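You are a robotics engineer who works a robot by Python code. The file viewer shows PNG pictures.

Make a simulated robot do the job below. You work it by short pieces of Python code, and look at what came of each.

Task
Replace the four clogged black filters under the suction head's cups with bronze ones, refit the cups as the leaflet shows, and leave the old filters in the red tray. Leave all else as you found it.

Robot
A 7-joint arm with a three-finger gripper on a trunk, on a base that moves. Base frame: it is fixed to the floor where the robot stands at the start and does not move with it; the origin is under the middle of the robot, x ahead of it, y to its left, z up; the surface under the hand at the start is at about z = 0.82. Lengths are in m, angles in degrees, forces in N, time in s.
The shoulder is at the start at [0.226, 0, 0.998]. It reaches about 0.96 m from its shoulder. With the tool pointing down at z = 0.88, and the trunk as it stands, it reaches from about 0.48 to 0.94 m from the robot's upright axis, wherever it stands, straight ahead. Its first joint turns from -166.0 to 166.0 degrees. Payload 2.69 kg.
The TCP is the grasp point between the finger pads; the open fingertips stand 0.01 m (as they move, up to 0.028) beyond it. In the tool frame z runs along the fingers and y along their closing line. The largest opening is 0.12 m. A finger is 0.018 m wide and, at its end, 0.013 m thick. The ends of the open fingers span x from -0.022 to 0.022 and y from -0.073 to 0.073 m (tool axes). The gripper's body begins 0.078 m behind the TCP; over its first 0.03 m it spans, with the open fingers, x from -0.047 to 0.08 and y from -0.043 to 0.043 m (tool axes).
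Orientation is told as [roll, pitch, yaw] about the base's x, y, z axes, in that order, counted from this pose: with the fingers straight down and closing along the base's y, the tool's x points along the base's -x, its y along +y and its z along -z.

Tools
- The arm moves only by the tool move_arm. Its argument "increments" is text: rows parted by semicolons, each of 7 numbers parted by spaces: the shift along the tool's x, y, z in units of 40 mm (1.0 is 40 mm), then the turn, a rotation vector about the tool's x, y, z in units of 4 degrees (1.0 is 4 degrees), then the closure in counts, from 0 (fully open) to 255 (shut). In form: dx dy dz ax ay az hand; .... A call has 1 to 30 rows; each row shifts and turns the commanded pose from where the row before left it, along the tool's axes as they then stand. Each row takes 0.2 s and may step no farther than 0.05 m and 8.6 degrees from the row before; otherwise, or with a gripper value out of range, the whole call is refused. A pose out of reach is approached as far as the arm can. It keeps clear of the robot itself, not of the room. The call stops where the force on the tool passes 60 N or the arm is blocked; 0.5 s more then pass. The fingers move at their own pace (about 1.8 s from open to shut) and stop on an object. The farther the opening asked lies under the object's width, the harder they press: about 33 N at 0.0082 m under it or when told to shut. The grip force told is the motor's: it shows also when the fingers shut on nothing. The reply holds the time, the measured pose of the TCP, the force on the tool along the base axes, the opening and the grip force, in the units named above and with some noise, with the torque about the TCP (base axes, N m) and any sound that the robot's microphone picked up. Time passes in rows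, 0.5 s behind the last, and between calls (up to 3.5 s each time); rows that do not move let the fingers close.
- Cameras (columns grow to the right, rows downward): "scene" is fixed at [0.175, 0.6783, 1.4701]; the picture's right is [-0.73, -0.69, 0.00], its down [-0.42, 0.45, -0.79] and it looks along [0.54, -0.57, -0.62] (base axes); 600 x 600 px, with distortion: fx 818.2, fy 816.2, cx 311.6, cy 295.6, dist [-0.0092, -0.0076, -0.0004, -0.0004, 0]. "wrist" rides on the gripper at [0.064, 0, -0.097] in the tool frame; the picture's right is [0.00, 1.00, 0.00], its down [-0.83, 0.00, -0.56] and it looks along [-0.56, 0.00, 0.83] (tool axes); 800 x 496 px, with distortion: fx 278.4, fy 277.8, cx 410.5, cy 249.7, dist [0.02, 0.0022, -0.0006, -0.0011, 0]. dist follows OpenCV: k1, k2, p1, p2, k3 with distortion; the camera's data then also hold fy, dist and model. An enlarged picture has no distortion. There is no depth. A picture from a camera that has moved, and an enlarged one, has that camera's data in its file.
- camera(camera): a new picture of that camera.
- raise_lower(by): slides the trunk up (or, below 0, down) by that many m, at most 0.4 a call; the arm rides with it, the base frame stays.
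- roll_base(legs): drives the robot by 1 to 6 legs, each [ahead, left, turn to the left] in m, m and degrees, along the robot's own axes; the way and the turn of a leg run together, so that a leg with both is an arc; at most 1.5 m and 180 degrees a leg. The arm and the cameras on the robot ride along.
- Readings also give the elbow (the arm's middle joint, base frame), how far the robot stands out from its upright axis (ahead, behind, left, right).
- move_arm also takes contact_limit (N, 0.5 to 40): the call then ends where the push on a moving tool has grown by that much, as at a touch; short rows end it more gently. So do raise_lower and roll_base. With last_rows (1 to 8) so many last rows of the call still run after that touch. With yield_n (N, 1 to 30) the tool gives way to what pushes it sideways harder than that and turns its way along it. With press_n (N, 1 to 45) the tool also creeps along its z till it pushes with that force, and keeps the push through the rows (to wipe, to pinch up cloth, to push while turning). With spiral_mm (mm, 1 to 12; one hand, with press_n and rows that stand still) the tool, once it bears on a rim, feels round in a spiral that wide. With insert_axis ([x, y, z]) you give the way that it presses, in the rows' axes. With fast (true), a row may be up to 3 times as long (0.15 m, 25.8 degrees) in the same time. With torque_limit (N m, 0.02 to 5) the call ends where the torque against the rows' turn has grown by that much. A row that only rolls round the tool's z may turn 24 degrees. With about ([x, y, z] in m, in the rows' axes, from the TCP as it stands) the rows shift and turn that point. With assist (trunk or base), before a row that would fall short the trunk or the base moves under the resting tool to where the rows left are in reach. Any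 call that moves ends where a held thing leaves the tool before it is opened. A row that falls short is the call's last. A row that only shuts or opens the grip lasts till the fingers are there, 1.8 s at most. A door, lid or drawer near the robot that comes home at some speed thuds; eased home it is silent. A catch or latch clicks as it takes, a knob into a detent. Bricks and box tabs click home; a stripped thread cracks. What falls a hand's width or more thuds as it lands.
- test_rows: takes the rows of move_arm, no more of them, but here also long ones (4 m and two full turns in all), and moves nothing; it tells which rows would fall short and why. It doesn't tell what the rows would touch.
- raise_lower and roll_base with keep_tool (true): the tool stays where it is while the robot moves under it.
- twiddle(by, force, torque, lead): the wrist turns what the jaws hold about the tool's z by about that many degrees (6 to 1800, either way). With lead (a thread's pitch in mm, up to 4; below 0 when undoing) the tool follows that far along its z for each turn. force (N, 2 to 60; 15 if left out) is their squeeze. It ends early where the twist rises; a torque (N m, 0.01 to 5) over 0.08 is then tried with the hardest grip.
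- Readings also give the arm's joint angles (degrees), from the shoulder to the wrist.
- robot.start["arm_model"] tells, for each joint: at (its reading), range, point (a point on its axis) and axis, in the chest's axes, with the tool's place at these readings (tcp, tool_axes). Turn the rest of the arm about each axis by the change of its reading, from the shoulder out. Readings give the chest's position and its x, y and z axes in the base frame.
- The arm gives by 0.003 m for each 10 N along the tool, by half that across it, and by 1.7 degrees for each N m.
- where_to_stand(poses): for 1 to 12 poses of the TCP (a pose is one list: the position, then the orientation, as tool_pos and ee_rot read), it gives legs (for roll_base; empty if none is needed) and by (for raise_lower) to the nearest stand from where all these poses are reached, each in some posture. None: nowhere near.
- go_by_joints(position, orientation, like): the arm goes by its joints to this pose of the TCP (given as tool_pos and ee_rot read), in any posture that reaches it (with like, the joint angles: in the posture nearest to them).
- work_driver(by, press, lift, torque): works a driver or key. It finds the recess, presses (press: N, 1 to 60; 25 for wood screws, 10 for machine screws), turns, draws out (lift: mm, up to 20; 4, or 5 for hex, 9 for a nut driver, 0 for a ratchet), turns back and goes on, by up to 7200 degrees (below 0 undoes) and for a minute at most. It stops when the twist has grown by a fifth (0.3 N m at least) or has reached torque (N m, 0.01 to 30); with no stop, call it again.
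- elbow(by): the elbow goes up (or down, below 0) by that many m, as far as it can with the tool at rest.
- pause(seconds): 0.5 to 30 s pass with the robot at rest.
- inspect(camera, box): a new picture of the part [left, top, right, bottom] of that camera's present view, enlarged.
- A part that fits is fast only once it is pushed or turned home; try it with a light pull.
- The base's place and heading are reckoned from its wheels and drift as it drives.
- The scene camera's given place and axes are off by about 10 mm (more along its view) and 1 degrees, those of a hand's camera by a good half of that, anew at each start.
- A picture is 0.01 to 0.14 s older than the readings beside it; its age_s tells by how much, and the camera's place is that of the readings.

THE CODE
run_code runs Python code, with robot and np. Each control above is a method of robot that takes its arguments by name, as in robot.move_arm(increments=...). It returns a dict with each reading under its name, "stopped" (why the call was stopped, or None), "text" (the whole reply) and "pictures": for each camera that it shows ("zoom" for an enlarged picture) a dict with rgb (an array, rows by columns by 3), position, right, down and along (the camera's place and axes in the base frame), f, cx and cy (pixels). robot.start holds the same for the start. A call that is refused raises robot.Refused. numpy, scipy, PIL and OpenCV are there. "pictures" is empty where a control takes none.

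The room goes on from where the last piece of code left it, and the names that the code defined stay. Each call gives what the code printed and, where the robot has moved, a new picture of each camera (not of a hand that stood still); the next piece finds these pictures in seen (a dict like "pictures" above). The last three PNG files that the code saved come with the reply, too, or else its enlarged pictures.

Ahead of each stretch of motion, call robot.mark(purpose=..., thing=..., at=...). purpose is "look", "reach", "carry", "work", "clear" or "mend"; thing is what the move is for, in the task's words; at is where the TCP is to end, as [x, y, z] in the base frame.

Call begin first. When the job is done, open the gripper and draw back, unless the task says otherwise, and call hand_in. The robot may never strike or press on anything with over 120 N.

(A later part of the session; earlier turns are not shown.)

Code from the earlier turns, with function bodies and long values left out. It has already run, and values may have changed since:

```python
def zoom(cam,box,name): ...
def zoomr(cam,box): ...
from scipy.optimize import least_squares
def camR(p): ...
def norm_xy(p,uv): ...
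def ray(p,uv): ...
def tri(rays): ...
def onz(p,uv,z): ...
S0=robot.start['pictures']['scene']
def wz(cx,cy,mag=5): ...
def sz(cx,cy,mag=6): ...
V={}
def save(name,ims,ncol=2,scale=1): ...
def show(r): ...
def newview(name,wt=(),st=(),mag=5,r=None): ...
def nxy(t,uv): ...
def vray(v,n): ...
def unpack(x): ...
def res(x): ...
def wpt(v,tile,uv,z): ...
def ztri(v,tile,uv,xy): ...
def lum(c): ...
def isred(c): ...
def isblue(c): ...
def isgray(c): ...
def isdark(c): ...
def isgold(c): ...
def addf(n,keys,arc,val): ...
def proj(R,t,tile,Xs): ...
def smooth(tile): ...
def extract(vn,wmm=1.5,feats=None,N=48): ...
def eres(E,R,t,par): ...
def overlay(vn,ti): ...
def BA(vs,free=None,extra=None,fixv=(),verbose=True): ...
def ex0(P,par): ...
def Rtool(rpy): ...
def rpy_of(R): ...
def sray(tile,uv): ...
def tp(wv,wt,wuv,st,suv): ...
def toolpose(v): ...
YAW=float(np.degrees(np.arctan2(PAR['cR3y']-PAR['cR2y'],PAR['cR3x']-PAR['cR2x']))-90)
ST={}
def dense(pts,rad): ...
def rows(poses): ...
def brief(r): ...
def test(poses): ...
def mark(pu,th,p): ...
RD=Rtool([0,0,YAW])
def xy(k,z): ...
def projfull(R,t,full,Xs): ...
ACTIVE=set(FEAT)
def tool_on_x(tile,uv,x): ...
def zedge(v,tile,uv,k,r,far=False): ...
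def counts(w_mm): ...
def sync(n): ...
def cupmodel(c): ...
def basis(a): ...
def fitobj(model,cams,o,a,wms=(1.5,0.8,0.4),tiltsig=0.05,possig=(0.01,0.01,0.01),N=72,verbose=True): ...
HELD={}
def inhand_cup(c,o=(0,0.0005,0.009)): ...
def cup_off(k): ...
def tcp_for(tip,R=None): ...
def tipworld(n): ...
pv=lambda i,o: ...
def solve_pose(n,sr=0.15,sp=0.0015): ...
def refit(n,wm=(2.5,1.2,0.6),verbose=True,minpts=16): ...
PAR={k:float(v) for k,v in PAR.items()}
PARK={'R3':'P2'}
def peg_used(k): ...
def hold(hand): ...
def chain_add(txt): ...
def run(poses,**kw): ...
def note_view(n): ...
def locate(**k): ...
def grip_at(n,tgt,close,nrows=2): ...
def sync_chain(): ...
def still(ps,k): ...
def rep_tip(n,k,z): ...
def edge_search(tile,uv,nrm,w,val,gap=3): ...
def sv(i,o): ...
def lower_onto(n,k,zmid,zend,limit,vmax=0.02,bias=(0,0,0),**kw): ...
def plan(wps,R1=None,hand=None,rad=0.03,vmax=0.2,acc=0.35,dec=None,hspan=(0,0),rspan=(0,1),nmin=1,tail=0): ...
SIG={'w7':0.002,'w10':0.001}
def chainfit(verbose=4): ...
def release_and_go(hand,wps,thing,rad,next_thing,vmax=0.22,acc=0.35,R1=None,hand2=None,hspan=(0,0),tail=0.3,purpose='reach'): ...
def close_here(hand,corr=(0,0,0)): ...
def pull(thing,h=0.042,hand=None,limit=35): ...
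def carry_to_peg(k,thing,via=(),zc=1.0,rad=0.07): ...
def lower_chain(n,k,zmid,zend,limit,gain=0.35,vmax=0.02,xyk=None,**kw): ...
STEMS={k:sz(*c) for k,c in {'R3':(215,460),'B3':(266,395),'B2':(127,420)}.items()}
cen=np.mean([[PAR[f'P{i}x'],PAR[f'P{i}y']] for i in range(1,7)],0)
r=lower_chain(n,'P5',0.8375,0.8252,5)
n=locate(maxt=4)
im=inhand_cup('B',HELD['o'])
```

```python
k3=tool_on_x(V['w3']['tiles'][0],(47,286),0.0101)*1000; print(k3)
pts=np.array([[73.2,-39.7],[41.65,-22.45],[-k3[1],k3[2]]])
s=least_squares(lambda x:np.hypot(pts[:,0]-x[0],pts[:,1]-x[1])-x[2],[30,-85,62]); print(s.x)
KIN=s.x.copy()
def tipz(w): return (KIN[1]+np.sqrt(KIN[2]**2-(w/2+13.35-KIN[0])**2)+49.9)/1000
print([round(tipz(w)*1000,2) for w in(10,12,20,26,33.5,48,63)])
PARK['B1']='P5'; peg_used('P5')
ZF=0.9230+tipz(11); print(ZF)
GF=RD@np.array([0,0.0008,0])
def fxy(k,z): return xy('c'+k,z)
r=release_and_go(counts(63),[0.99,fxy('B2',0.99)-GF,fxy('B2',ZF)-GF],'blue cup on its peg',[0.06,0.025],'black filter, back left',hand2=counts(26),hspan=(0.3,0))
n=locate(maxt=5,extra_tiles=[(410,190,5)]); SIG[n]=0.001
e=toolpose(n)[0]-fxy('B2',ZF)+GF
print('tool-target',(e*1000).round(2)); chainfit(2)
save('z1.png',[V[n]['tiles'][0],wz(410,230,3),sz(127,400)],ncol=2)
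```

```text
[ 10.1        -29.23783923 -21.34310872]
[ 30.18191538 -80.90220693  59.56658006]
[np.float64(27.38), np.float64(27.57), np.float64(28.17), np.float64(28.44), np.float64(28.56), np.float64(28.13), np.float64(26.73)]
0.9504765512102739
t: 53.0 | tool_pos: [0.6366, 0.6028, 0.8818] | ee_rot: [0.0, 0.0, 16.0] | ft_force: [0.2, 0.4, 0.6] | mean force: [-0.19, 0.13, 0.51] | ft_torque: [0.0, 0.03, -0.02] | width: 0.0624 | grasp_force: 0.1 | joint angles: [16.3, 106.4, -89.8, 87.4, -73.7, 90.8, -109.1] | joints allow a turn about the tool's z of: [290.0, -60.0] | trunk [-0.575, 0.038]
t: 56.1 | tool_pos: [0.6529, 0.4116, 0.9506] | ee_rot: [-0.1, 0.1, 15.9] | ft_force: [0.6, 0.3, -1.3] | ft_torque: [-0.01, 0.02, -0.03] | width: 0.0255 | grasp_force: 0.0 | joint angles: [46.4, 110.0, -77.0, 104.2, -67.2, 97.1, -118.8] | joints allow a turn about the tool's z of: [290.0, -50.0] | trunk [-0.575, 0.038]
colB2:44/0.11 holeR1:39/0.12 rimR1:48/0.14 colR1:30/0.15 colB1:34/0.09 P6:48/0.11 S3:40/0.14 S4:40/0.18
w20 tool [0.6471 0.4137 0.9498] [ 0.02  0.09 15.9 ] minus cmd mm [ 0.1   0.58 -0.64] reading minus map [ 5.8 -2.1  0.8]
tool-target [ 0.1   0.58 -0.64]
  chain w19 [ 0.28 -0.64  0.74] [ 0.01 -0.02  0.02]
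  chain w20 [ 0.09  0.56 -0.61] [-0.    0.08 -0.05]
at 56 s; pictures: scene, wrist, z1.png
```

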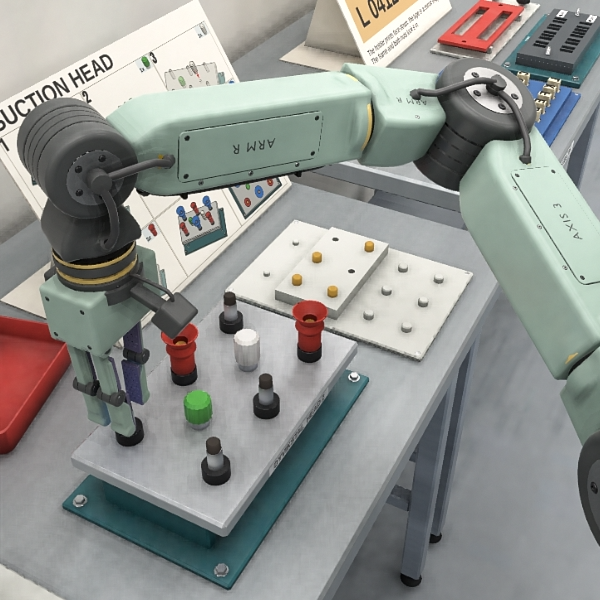

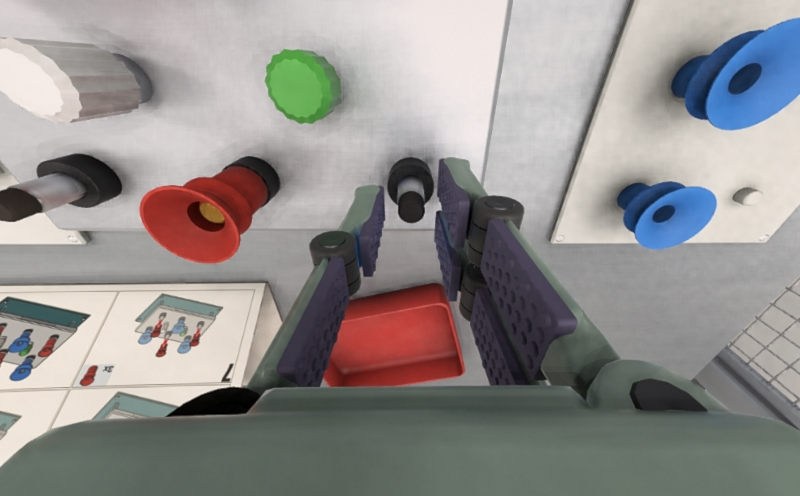

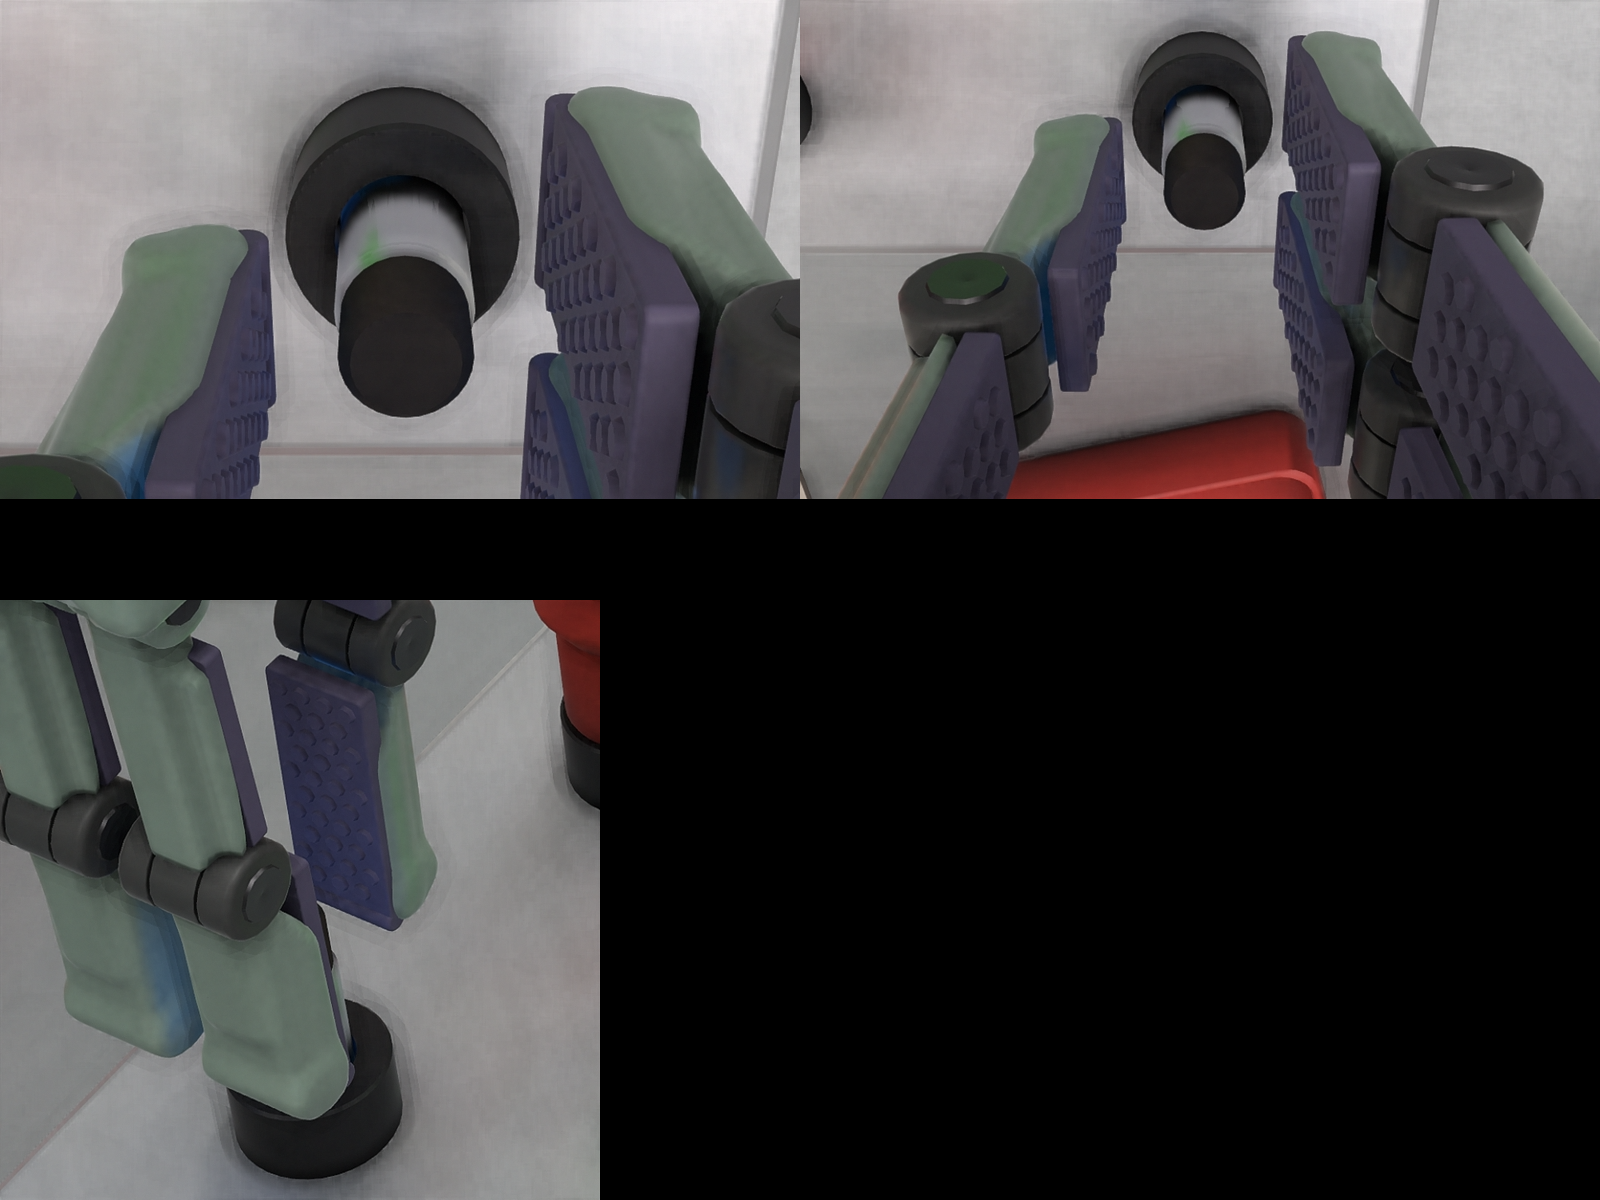

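```python
r=close_here(counts(5),corr=(0,-0.0002,0.0005))
n=locate(maxt=4,extra_tiles=[(410,200,6)]); SIG[n]=0.001
print('tool-target',((toolpose(n)[0]-fxy('B2',ZF)+GF)*1000).round(2))
t0_=V[n]['tiles'][0]
assert 0.008<r['width']<0.0135 and np.linalg.norm(r['ft_force'])<10
r=pull('black filter, back left: draw out',h=0.028,limit=20)
n=locate(maxt=4,extra_tiles=[(410,190,6)]); chainfit(2)
s_=sz(127,395)
save('z1.png',[t0_,V[n]['tiles'][0],s_],ncol=2)
```

```text
t: 57.4 | tool_pos: [0.653, 0.4102, 0.9501] | ee_rot: [-0.1, 0.1, 15.9] | ft_force: [0.4, -0.3, -0.3] | ft_torque: [0.02, 0.02, 0.04] | width: 0.011 | grasp_force: 18.0 | joint angles: [46.5, 110.0, -76.9, 104.4, -67.2, 97.1, -118.8] | joints allow a turn about the tool's z of: [290.0, -50.0] | trunk [-0.575, 0.038]
colB2:28/0.14 holeR1:39/0.16 rimR1:48/0.16 colR1:31/0.17 colB1:32/0.07 P6:48/0.15 S3:40/0.11 S4:41/0.18
w21 tool [0.6465 0.4131 0.9498] [ 0.04  0.08 15.91] minus cmd mm [-0.59  0.19 -1.12] reading minus map [ 6.5 -2.9  0.3]
tool-target [-0.58  0.01 -0.65]
t: 59.4 | tool_pos: [0.6532, 0.4103, 0.9789] | ee_rot: [-0.1, 0.1, 15.9] | ft_force: [0.1, 0.1, 0.1] | ft_torque: [0.01, 0.0, 0.02] | width: 0.011 | grasp_force: 18.4 | joint angles: [46.2, 111.8, -74.6, 101.9, -65.1, 99.6, -119.5] | joints allow a turn about the tool's z of: [290.0, -50.0] | trunk [-0.575, 0.038]
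colB2:40/0.12 holeR1:37/0.13 rimR1:48/0.10 colR1:48/0.17 colB1:47/0.11 P6:48/0.09 S3:37/0.14 S4:40/0.17
w22 tool [0.6462 0.413  0.978 ] [ 0.02  0.08 15.92] minus cmd mm [-0.8   0.08 -0.88] reading minus map [ 7.  -2.7  0.9]
  chain w21 [-0.49  0.19 -0.99] [ 0.01  0.07 -0.04]
  chain w22 [-0.72  0.08 -0.78] [-0.01  0.06 -0.03]
at 59 s; pictures: scene, wrist, z1.png
```

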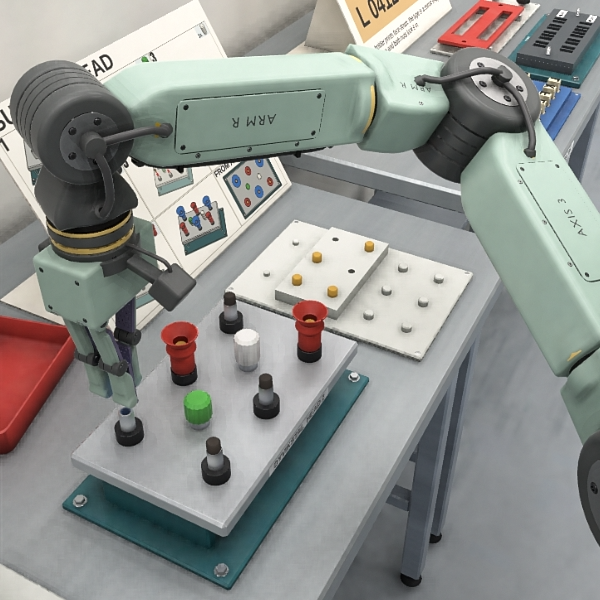

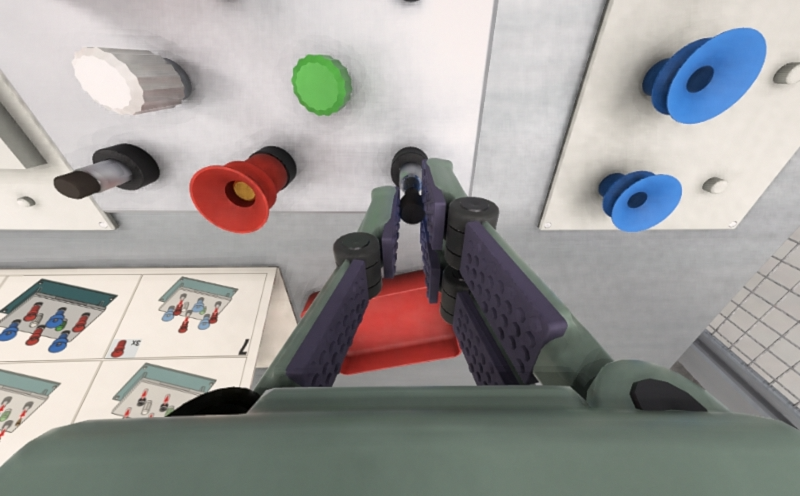

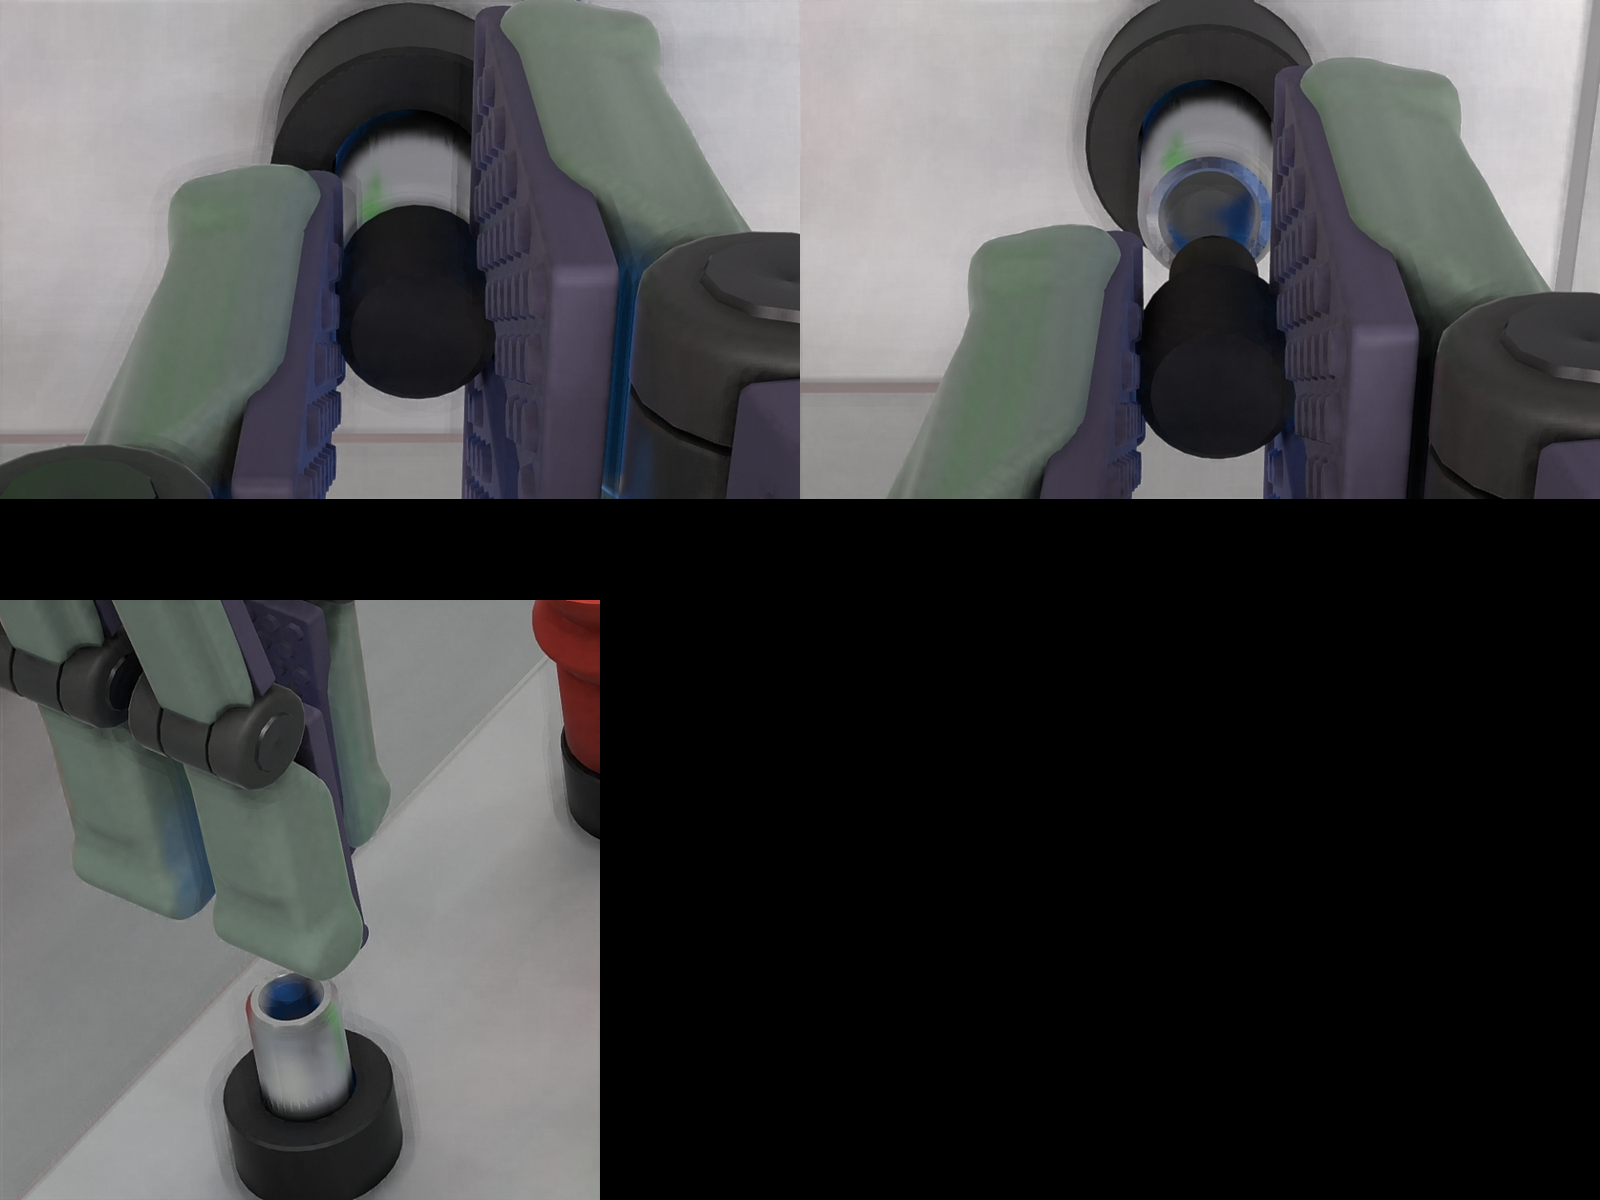

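```python
t=V['w22']['tiles'][0]
print('head bottom near',tool_on_x(t,(412,265),0.0064)*1000,'pin tip near',tool_on_x(t,(414,236),0.004)*1000,tool_on_x(t,(414,236),0.003)*1000)
def fray(v,uv): 
    d=V[v]['R']@np.r_[norm_xy(V[v]['full'],uv)[0],1]; return V[v]['t'],d/np.linalg.norm(d)
# tray rim corners from two wrist views
for a,b in (((175,235),(5,362)),((563,158),(200,322))):
    print(tri([vray('w1',nxy(V['w1']['tiles'][10],a)),fray('w18',b)]))
print('tray foot',[wpt('w1',10,uv,0.8215).round(3) for uv in((200,172),(545,103))])
TC=np.array([0.863,0.446]); TU=np.array([-0.516,0.857]); TV=np.array([0.857,0.516])
DROP=[TC+0.035*TU-0.012*TV,TC+0.005*TU-0.015*TV,TC-0.022*TU-0.012*TV,TC+0.02*TU+0.012*TV]
ZD=0.824+0.003+0.014+0.0285
sync_chain()
ps=plan([np.r_[DROP[0],0.975],np.r_[DROP[0],ZD]],RD,rad=0.07,vmax=0.22,acc=0.35,tail=0.2); print(len(ps),DROP); test(ps)
```

```text
head bottom near [ 6.4         0.51274479 27.16831786] pin tip near [ 4.          0.86508145 39.48029004] [ 3.          0.90915084 42.03861471]
(array([0.85462344, 0.34513599, 0.8515905 ]), [np.float64(0.0009553794317407147), np.float64(0.0009553794317405256)])
(array([0.77048713, 0.48791723, 0.85185166]), [np.float64(0.0008304195020540121), np.float64(0.000830419502054028)])
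tray foot [array([0.848, 0.348, 0.822]), array([0.771, 0.482, 0.821])]
12 [array([0.834656, 0.469803]), array([0.847565, 0.442545]), array([0.864068, 0.420954]), array([0.862964, 0.469332])]
every row is in reach
at 59 s; pictures: scene, wrist
```

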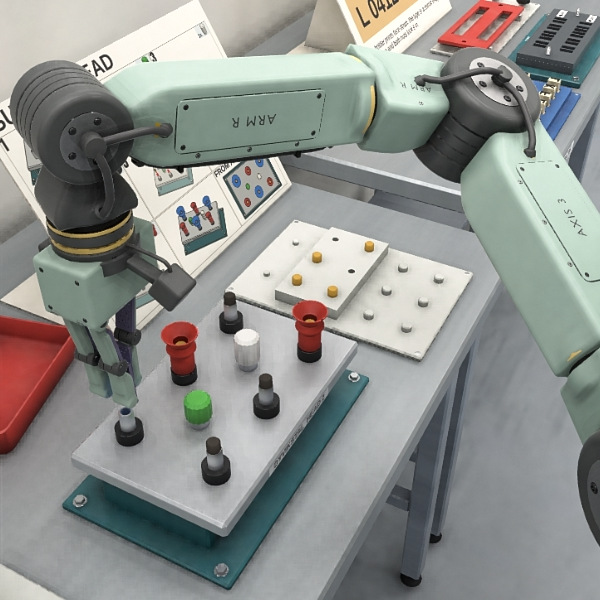

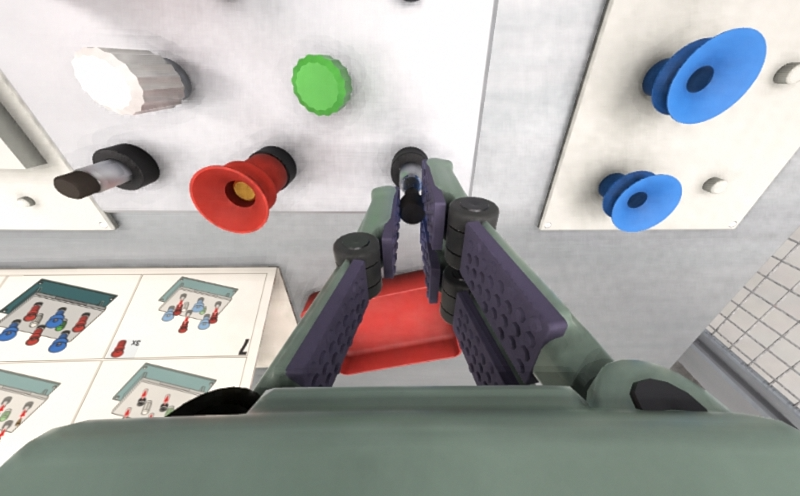

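```python
def to_tray(i,via=(),zc=0.975,rad=0.07):
    sync_chain()
    ps=plan(list(via)+[np.r_[DROP[i],zc],np.r_[DROP[i],ZD]],RD,rad=rad,vmax=0.22,acc=0.35,tail=0.2)
    mark('carry','old black filter to the red tray',np.r_[DROP[i],ZD])
    return run(ps)
r=to_tray(0)
save('z1.png',[wz(410,200,3),sz(50,400)],scale=0.7)
```

```text
t: 62.2 | tool_pos: [0.8411, 0.4661, 0.87] | ee_rot: [-0.1, 0.1, 15.9] | ft_force: [0.1, 0.0, -1.0] | ft_torque: [-0.01, 0.0, 0.02] | width: 0.0108 | grasp_force: 18.3 | joint angles: [22.4, 100.9, -90.5, 58.2, -80.5, 95.4, -144.2] | joints allow a turn about the tool's z of: [320.0, -20.0] | trunk [-0.575, 0.038]
at 62 s; pictures: scene, wrist, z1.png
```

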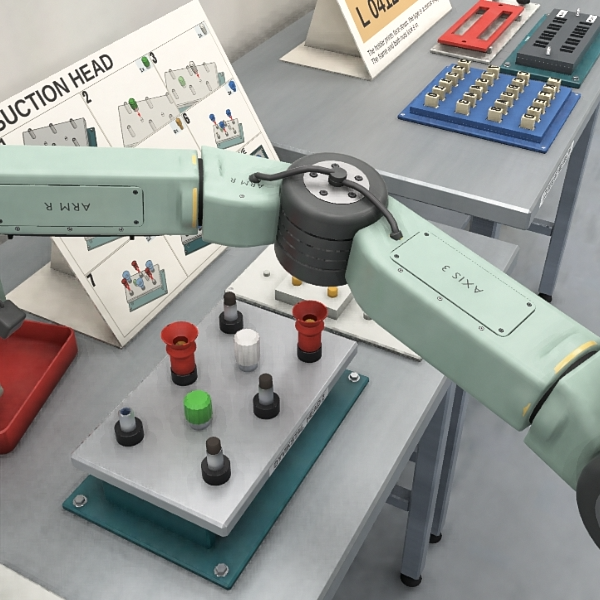

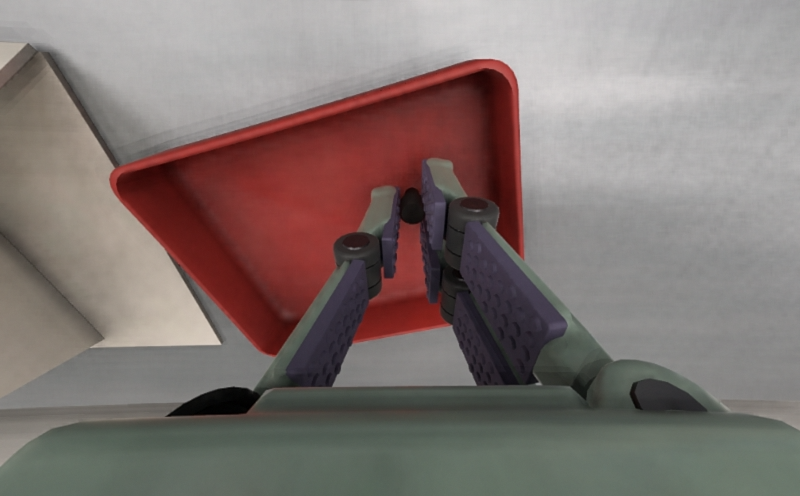

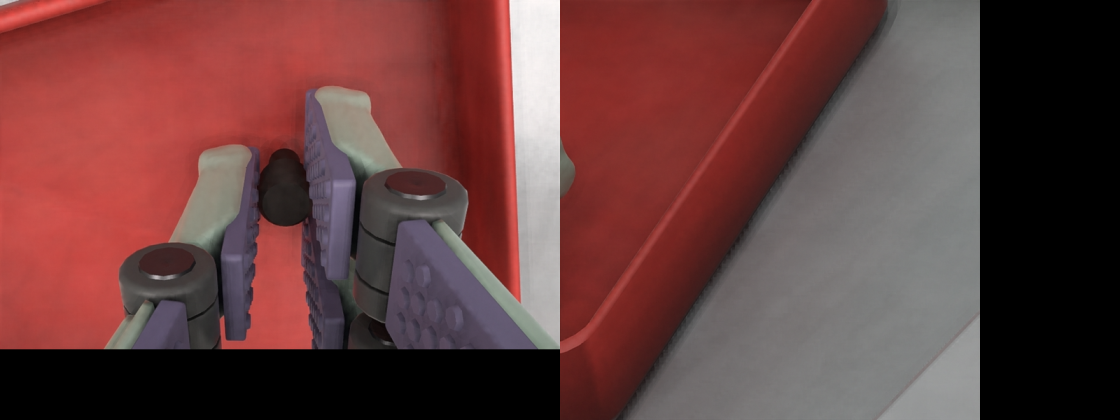

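```python
print(r['elbow'])
def to_old_filter(k,thing,zc=0.985):
    r=release_and_go(counts(26),[zc,fxy(k,zc)-GF,fxy(k,ZF+0.0006)-GF],'old filter in the red tray',[0.06,0.025],thing)
    n=locate(maxt=5,extra_tiles=[(410,190,5)]); SIG[n]=0.001
    e=toolpose(n)[0]-fxy(k,ZF)+GF
    print('tool-target',(e*1000).round(2),'elbow',r['elbow']); chainfit(1)
    return n,e
n,e=to_old_filter('R3','black filter, front left')
save('z1.png',[V[n]['tiles'][0],wz(400,350,4)],scale=0.7)
```

```text
[0.5926, 0.2078, 1.0662]
t: 63.0 | tool_pos: [0.8411, 0.4662, 0.8699] | ee_rot: [-0.1, 0.1, 15.9] | ft_force: [-0.1, -0.7, -0.3] | mean force: [0.09, -0.24, 0.15] | ft_torque: [-0.07, 0.04, -0.02] | width: 0.0261 | grasp_force: 0.0 | joint angles: [22.4, 100.8, -90.5, 58.1, -80.5, 95.4, -144.2] | joints allow a turn about the tool's z of: [320.0, -20.0] | trunk [-0.575, 0.038]
t: 66.5 | tool_pos: [0.5613, 0.3841, 0.9513] | ee_rot: [-0.1, 0.1, 15.9] | ft_force: [-1.0, -0.1, 0.4] | ft_torque: [-0.02, -0.01, -0.01] | width: 0.0261 | grasp_force: 0.1 | joint angles: [55.0, 110.7, -69.5, 121.7, -61.5, 95.4, -108.5] | joints allow a turn about the tool's z of: [280.0, -70.0] | trunk [-0.575, 0.038]
colR3:46/0.14 colB3:48/0.11 colR2:48/0.08 colB2:48/0.07 rimR1:21/0.19 colR1:24/0.15 P6:48/0.08 S4:38/0.15
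w23 tool [0.5547 0.3868 0.9505] [ 0.03  0.14 15.91] minus cmd mm [-0.01  0.08 -0.61] reading minus map [ 6.6 -2.7  0.8]
tool-target [-0.01  0.08 -0.01] elbow [0.5124, 0.0288, 1.1361]
  chain w23 [-0.01  0.08 -0.6 ] [-0.01  0.13 -0.04]
at 66 s; pictures: scene, wrist, z1.png
```

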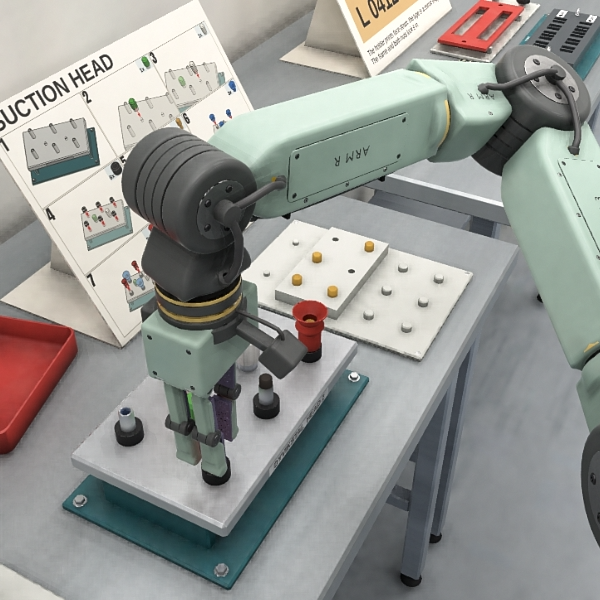

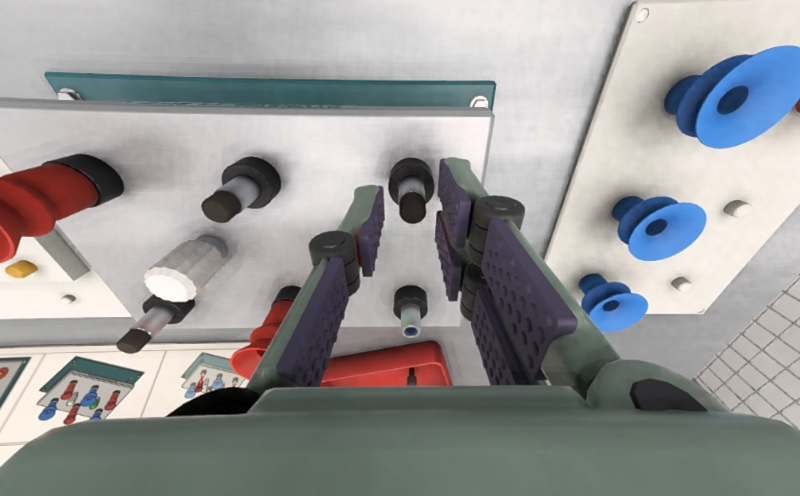

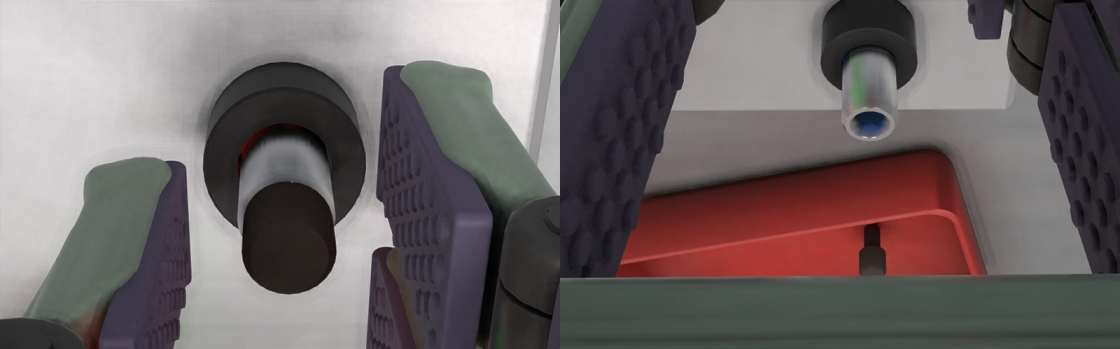

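```python
A_=np.array([np.cos(np.radians(YAW)),np.sin(np.radians(YAW))]);B_=np.array([-A_[1],A_[0]])
DROP[1:]=[TC+1e-3*(a*A_+b*B_) for a,b in((-16,-12),(14,30),(18,-10))]
def take_old(thing,e):
    c=np.where(abs(e)>0.0007,-0.5*e,0)
    r=close_here(counts(5),corr=c)
    assert 0.009<r['width']<0.0125 and np.linalg.norm(r['ft_force'])<10
    r=pull(thing,h=0.030,limit=20)
    assert not r['stopped'] and 0.009<r['width']<0.0125
    n=locate(maxt=4,extra_tiles=[(410,190,6)]); chainfit(1); return n
n=take_old('black filter, front left: draw out',e)
save('z1.png',[V[n]['tiles'][0],sz(215,440)],scale=0.6)
```

```text
t: 67.2 | tool_pos: [0.561, 0.3837, 0.9512] | ee_rot: [-0.1, 0.1, 15.9] | ft_force: [-0.5, 0.0, -0.9] | mean force: [-0.07, 0.06, 0.18] | ft_torque: [0.0, 0.0, 0.03] | width: 0.0112 | grasp_force: 20.2 | joint angles: [55.0, 110.7, -69.5, 121.8, -61.5, 95.4, -108.4] | joints allow a turn about the tool's z of: [280.0, -70.0] | trunk [-0.575, 0.038]
t: 69.1 | tool_pos: [0.5604, 0.3839, 0.9811] | ee_rot: [-0.1, 0.2, 15.9] | ft_force: [-0.5, -0.1, 0.4] | ft_torque: [0.01, -0.02, -0.03] | width: 0.0112 | grasp_force: 19.3 | joint angles: [54.7, 112.4, -66.3, 119.0, -58.7, 98.1, -109.0] | joints allow a turn about the tool's z of: [280.0, -70.0] | trunk [-0.575, 0.038]
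colR3:43/0.07 colB3:48/0.12 holeR2:31/0.06 rimR2:27/0.09 colR2:48/0.08 holeR1:33/0.07 rimR1:29/0.09 colR1:48/0.12 colB1:24/0.10 Q6:42/0.18 P6:48/0.09 S4:39/0.11
w24 tool [0.5537 0.3869 0.9801] [ 0.05  0.16 15.89] minus cmd mm [-0.97  0.17 -0.94] reading minus map [ 6.7 -3.   1. ]
  chain w24 [-0.87  0.15 -0.85] [-0.    0.17 -0.05]
at 69 s; pictures: scene, wrist, z1.png
```

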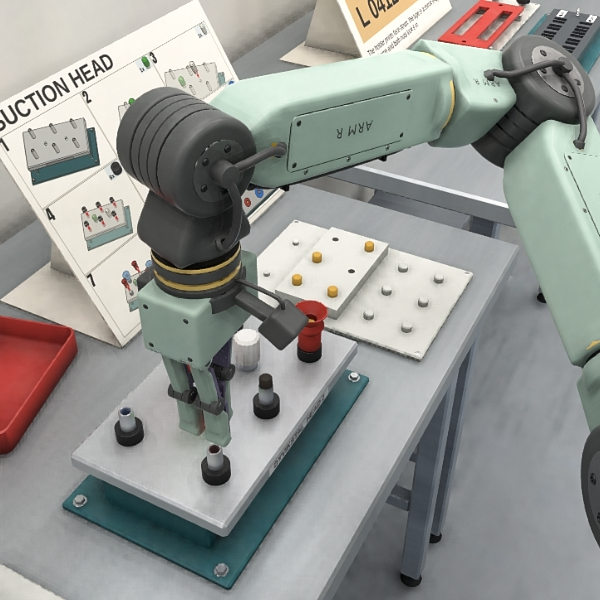

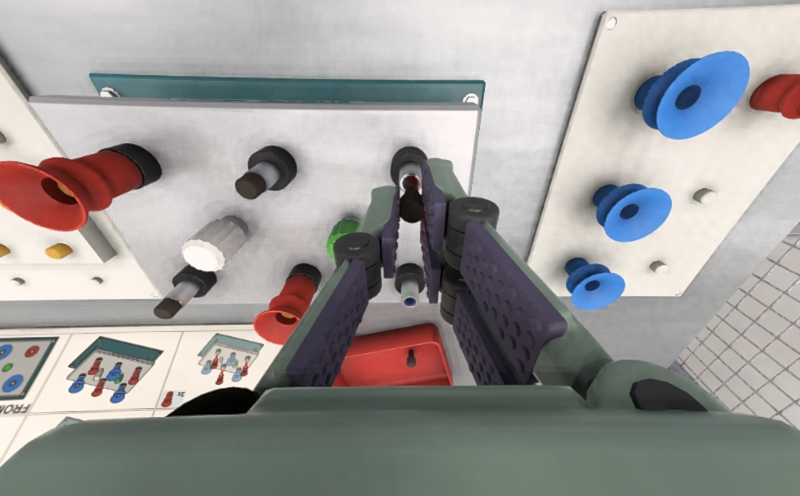

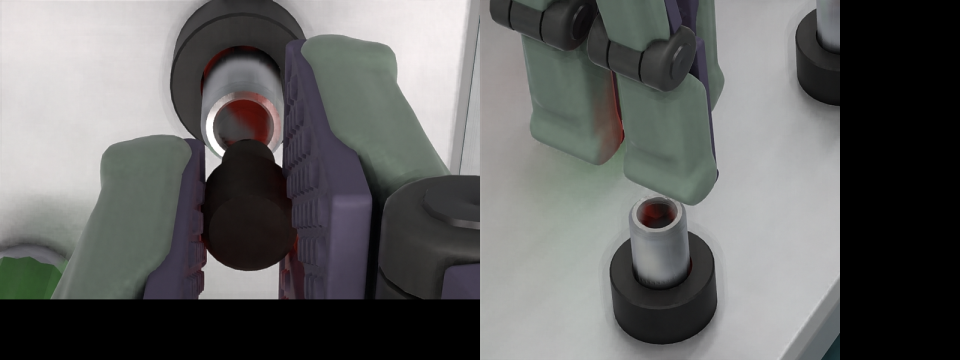

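```python
r=to_tray(1,zc=0.985)
print(r['elbow'])
save('z1.png',[wz(420,200,3)],scale=0.6)
```

```text
t: 72.2 | tool_pos: [0.8558, 0.427, 0.8709] | ee_rot: [-0.1, 0.1, 15.9] | ft_force: [0.0, -0.3, 0.2] | ft_torque: [0.01, -0.01, 0.03] | width: 0.0112 | grasp_force: 19.4 | joint angles: [26.0, 100.3, -89.6, 57.8, -81.4, 96.0, -148.0] | joints allow a turn about the tool's z of: [330.0, -20.0] | trunk [-0.575, 0.038]
[0.5924, 0.1829, 1.0653]
at 72 s; pictures: scene, wrist, z1.png
```

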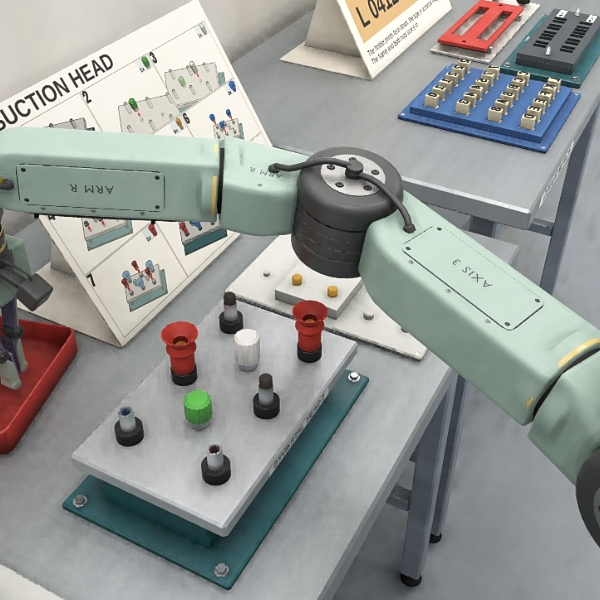

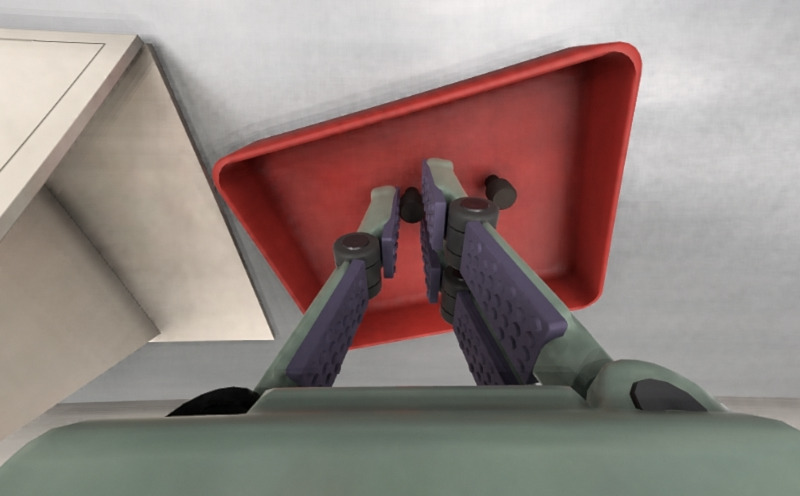

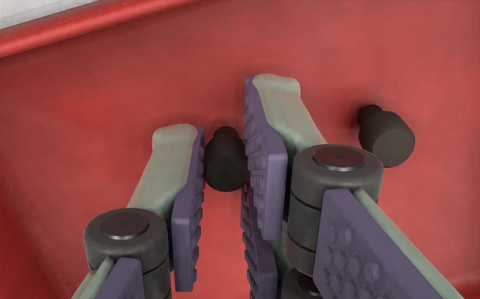

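```python
n,e=to_old_filter('B3','black filter, front middle',zc=0.997)
save('z1.png',[V[n]['tiles'][0]],scale=0.5)
```

```text
t: 73.0 | tool_pos: [0.8558, 0.4269, 0.8709] | ee_rot: [-0.1, 0.1, 15.9] | ft_force: [0.3, 0.1, 0.8] | mean force: [0.06, -0.08, 0.16] | ft_torque: [0.0, -0.03, -0.01] | width: 0.026 | grasp_force: 0.0 | joint angles: [26.0, 100.3, -89.6, 57.8, -81.4, 96.0, -148.0] | joints allow a turn about the tool's z of: [330.0, -20.0] | trunk [-0.575, 0.038]
t: 76.7 | tool_pos: [0.5859, 0.2974, 0.9511] | ee_rot: [-0.1, 0.1, 15.9] | ft_force: [0.4, 0.2, 0.2] | ft_torque: [0.01, 0.0, -0.02] | width: 0.0266 | grasp_force: 0.0 | joint angles: [68.6, 107.3, -67.3, 123.1, -62.8, 98.6, -120.3] | joints allow a turn about the tool's z of: [50.0, -60.0] | trunk [-0.575, 0.038]
colR3:48/0.08 colB3:48/0.14 holeR2:40/0.10 rimR2:47/0.19 holeR1:29/0.08 colR1:48/0.13 h1:48/0.14 Q5:28/0.17 Q6:48/0.12 F2:48/0.07 F3:48/0.05 F4:48/0.08 P6:38/0.08 S3:37/0.12 S4:39/0.15
w25 tool [0.5785 0.2997 0.9503] [1.000e-02 1.400e-01 1.592e+01] minus cmd mm [-0.91 -0.48 -0.77] reading minus map [ 7.4 -2.3  0.8]
tool-target [-0.91 -0.48 -0.17] elbow [0.4671, -0.0374, 1.1159]
  chain w25 [-0.88 -0.47 -0.76] [-0.03  0.13 -0.04]
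at 77 s; pictures: scene, wrist, z1.png
```

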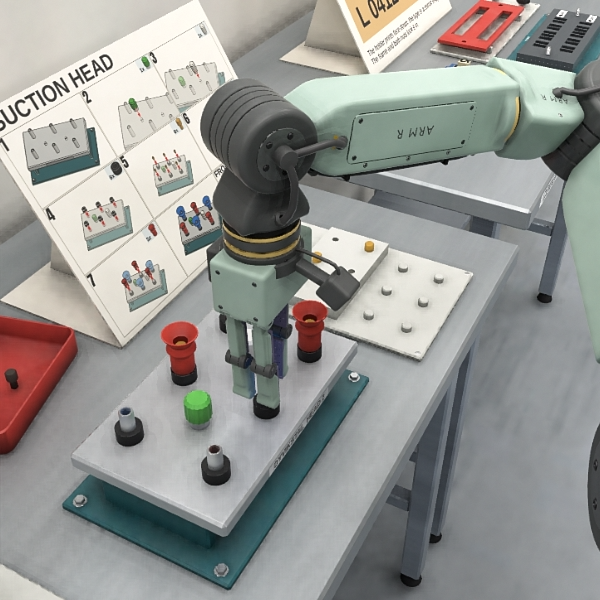

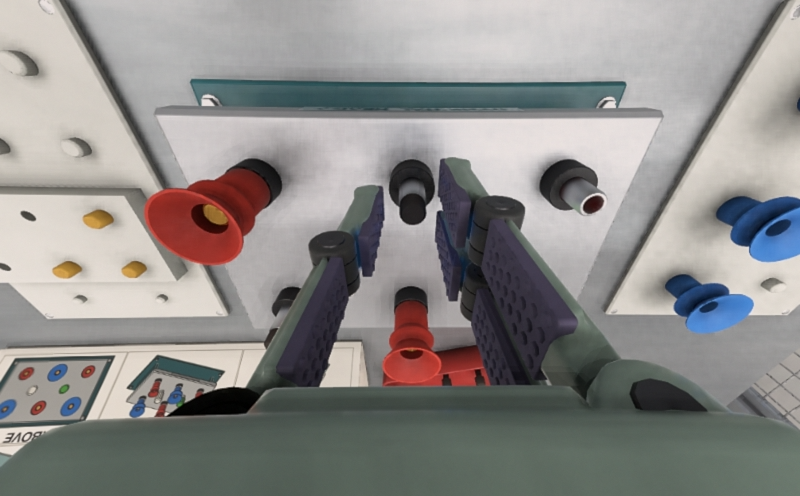

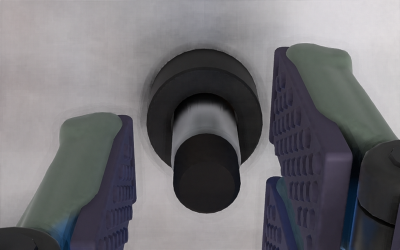

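```python
n=take_old('black filter, front middle: draw out',e)
a_=V[n]['tiles'][0]; b_=sz(266,380)
sync_chain(); d=np.r_[DROP[2],0]-ST['p']*[1,1,0]; d/=np.linalg.norm(d)
r=to_tray(2,via=[ST['p']+0.012*d+[0,0,0.026]],zc=1.005,rad=[0.022,0.07])
print(r['elbow'])
save('z1.png',[a_,b_,wz(400,190,3)],ncol=3,scale=0.6)
```

```text
t: 77.6 | tool_pos: [0.5857, 0.2976, 0.9526] | ee_rot: [-0.1, 0.1, 15.9] | ft_force: [-0.2, -0.5, 0.2] | ft_torque: [0.03, 0.0, -0.03] | width: 0.0109 | grasp_force: 18.8 | joint angles: [68.5, 107.3, -67.4, 123.0, -62.9, 98.5, -120.3] | joints allow a turn about the tool's z of: [50.0, -60.0] | trunk [-0.575, 0.038]
t: 79.6 | tool_pos: [0.5862, 0.2961, 0.9821] | ee_rot: [-0.1, 0.1, 15.9] | ft_force: [-0.8, -0.1, -0.4] | ft_torque: [-0.01, 0.02, -0.01] | width: 0.0109 | grasp_force: 18.1 | joint angles: [68.1, 109.1, -64.2, 120.1, -60.0, 101.2, -121.0] | joints allow a turn about the tool's z of: [40.0, -50.0] | trunk [-0.575, 0.038]
colB3:22/0.10 holeR2:37/0.10 rimR2:45/0.24 colR2:48/0.15 holeR1:36/0.04 colR1:38/0.11 colB1:48/0.07 h1:48/0.07 h2:48/0.05 Q6:48/0.12 F1:25/0.06 F2:48/0.08 F3:48/0.05 F4:48/0.05 P6:48/0.09 S3:37/0.12 S4:39/0.17
w26 tool [0.5795 0.2999 0.9806] [1.00e-02 1.20e-01 1.59e+01] minus cmd mm [-0.37 -0.24 -0.46] reading minus map [ 6.7 -3.8  1.5]
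  chain w26 [-0.33 -0.22 -0.42] [-0.03  0.11 -0.04]
t: 83.2 | tool_pos: [0.8744, 0.4758, 0.8694] | ee_rot: [-0.1, 0.1, 15.8] | ft_force: [0.1, 0.4, -0.3] | ft_torque: [-0.01, -0.01, -0.03] | width: 0.0109 | grasp_force: 18.1 | joint angles: [14.4, 100.1, -91.6, 41.7, -82.1, 96.6, -152.7] | joints allow a turn about the tool's z of: [330.0, -20.0] | trunk [-0.575, 0.038]
[0.5913, 0.2559, 1.0606]
at 83 s; pictures: scene, wrist, z1.png
```

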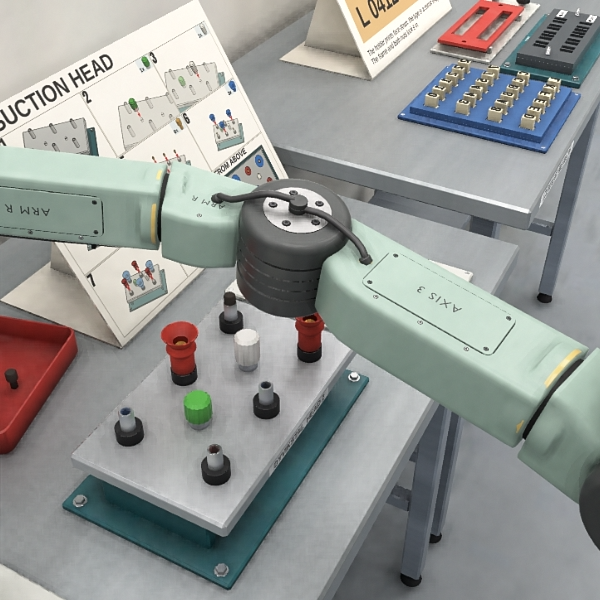

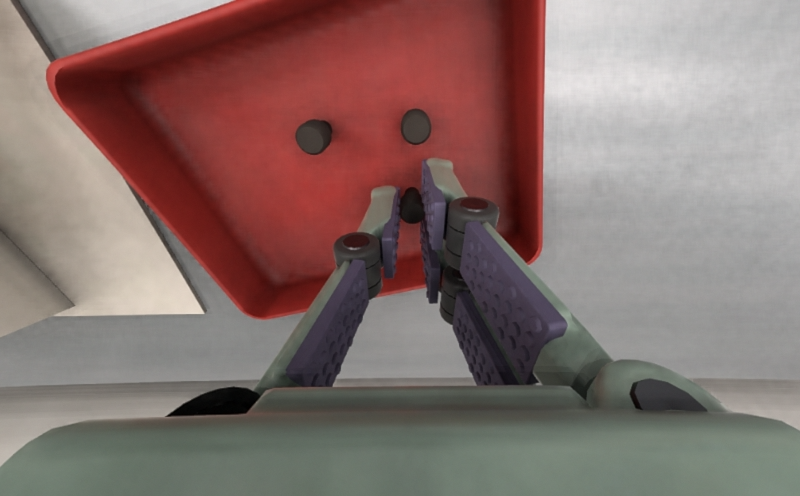

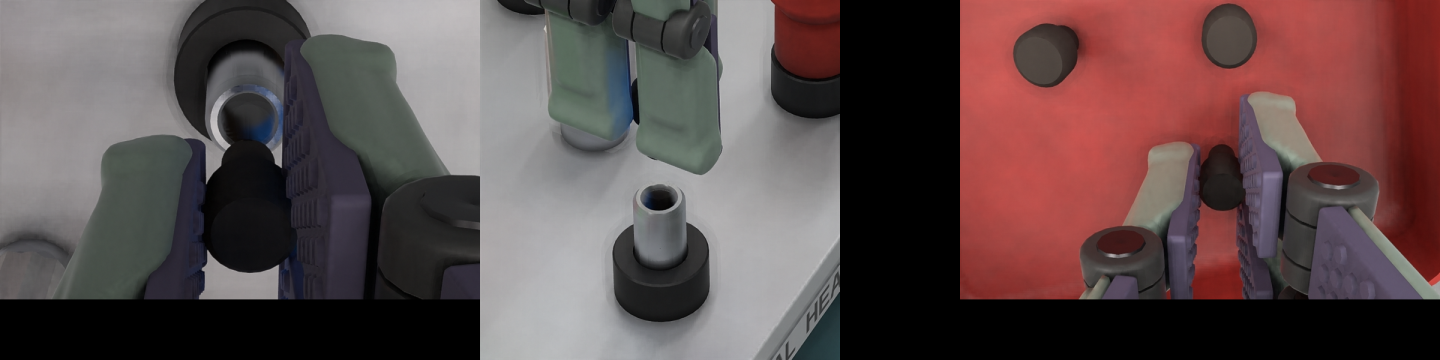

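```python
n,e=to_old_filter('B1','black filter, back right',zc=0.992)
save('z1.png',[V[n]['tiles'][0]],scale=0.5)
```

```text
t: 83.9 | tool_pos: [0.8745, 0.4757, 0.8693] | ee_rot: [-0.1, 0.1, 15.8] | ft_force: [0.7, 0.4, -0.1] | mean force: [-0.24, -0.02, -0.39] | ft_torque: [0.01, 0.02, -0.03] | width: 0.026 | grasp_force: 0.1 | joint angles: [14.4, 100.1, -91.6, 41.7, -82.1, 96.6, -152.7] | joints allow a turn about the tool's z of: [330.0, -20.0] | trunk [-0.575, 0.038]
t: 87.4 | tool_pos: [0.7021, 0.2378, 0.9513] | ee_rot: [-0.1, 0.1, 15.8] | ft_force: [-0.4, 0.7, 0.5] | ft_torque: [-0.01, 0.0, 0.01] | width: 0.026 | grasp_force: 0.1 | joint angles: [67.4, 107.0, -75.0, 103.0, -69.8, 100.3, -140.6] | joints allow a turn about the tool's z of: [100.0, -30.0] | trunk [-0.575, 0.038]
colB2:48/0.14 holeR1:38/0.08 rimR1:48/0.20 colR1:43/0.16 colB1:47/0.13 h1:48/0.11 F2:48/0.08 F3:48/0.07 F4:48/0.08 S3:40/0.20
w27 tool [0.6958 0.2397 0.9515] [-1.000e-02  1.200e-01  1.586e+01] minus cmd mm [-0.65 -0.32  0.37] reading minus map [ 6.3 -1.9 -0.2]
tool-target [-0.65 -0.32  0.97] elbow [0.4729, -0.0354, 1.1101]
  chain w27 [-0.62 -0.3   0.36] [-0.04  0.11 -0.09]
at 87 s; pictures: scene, wrist, z1.png
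```

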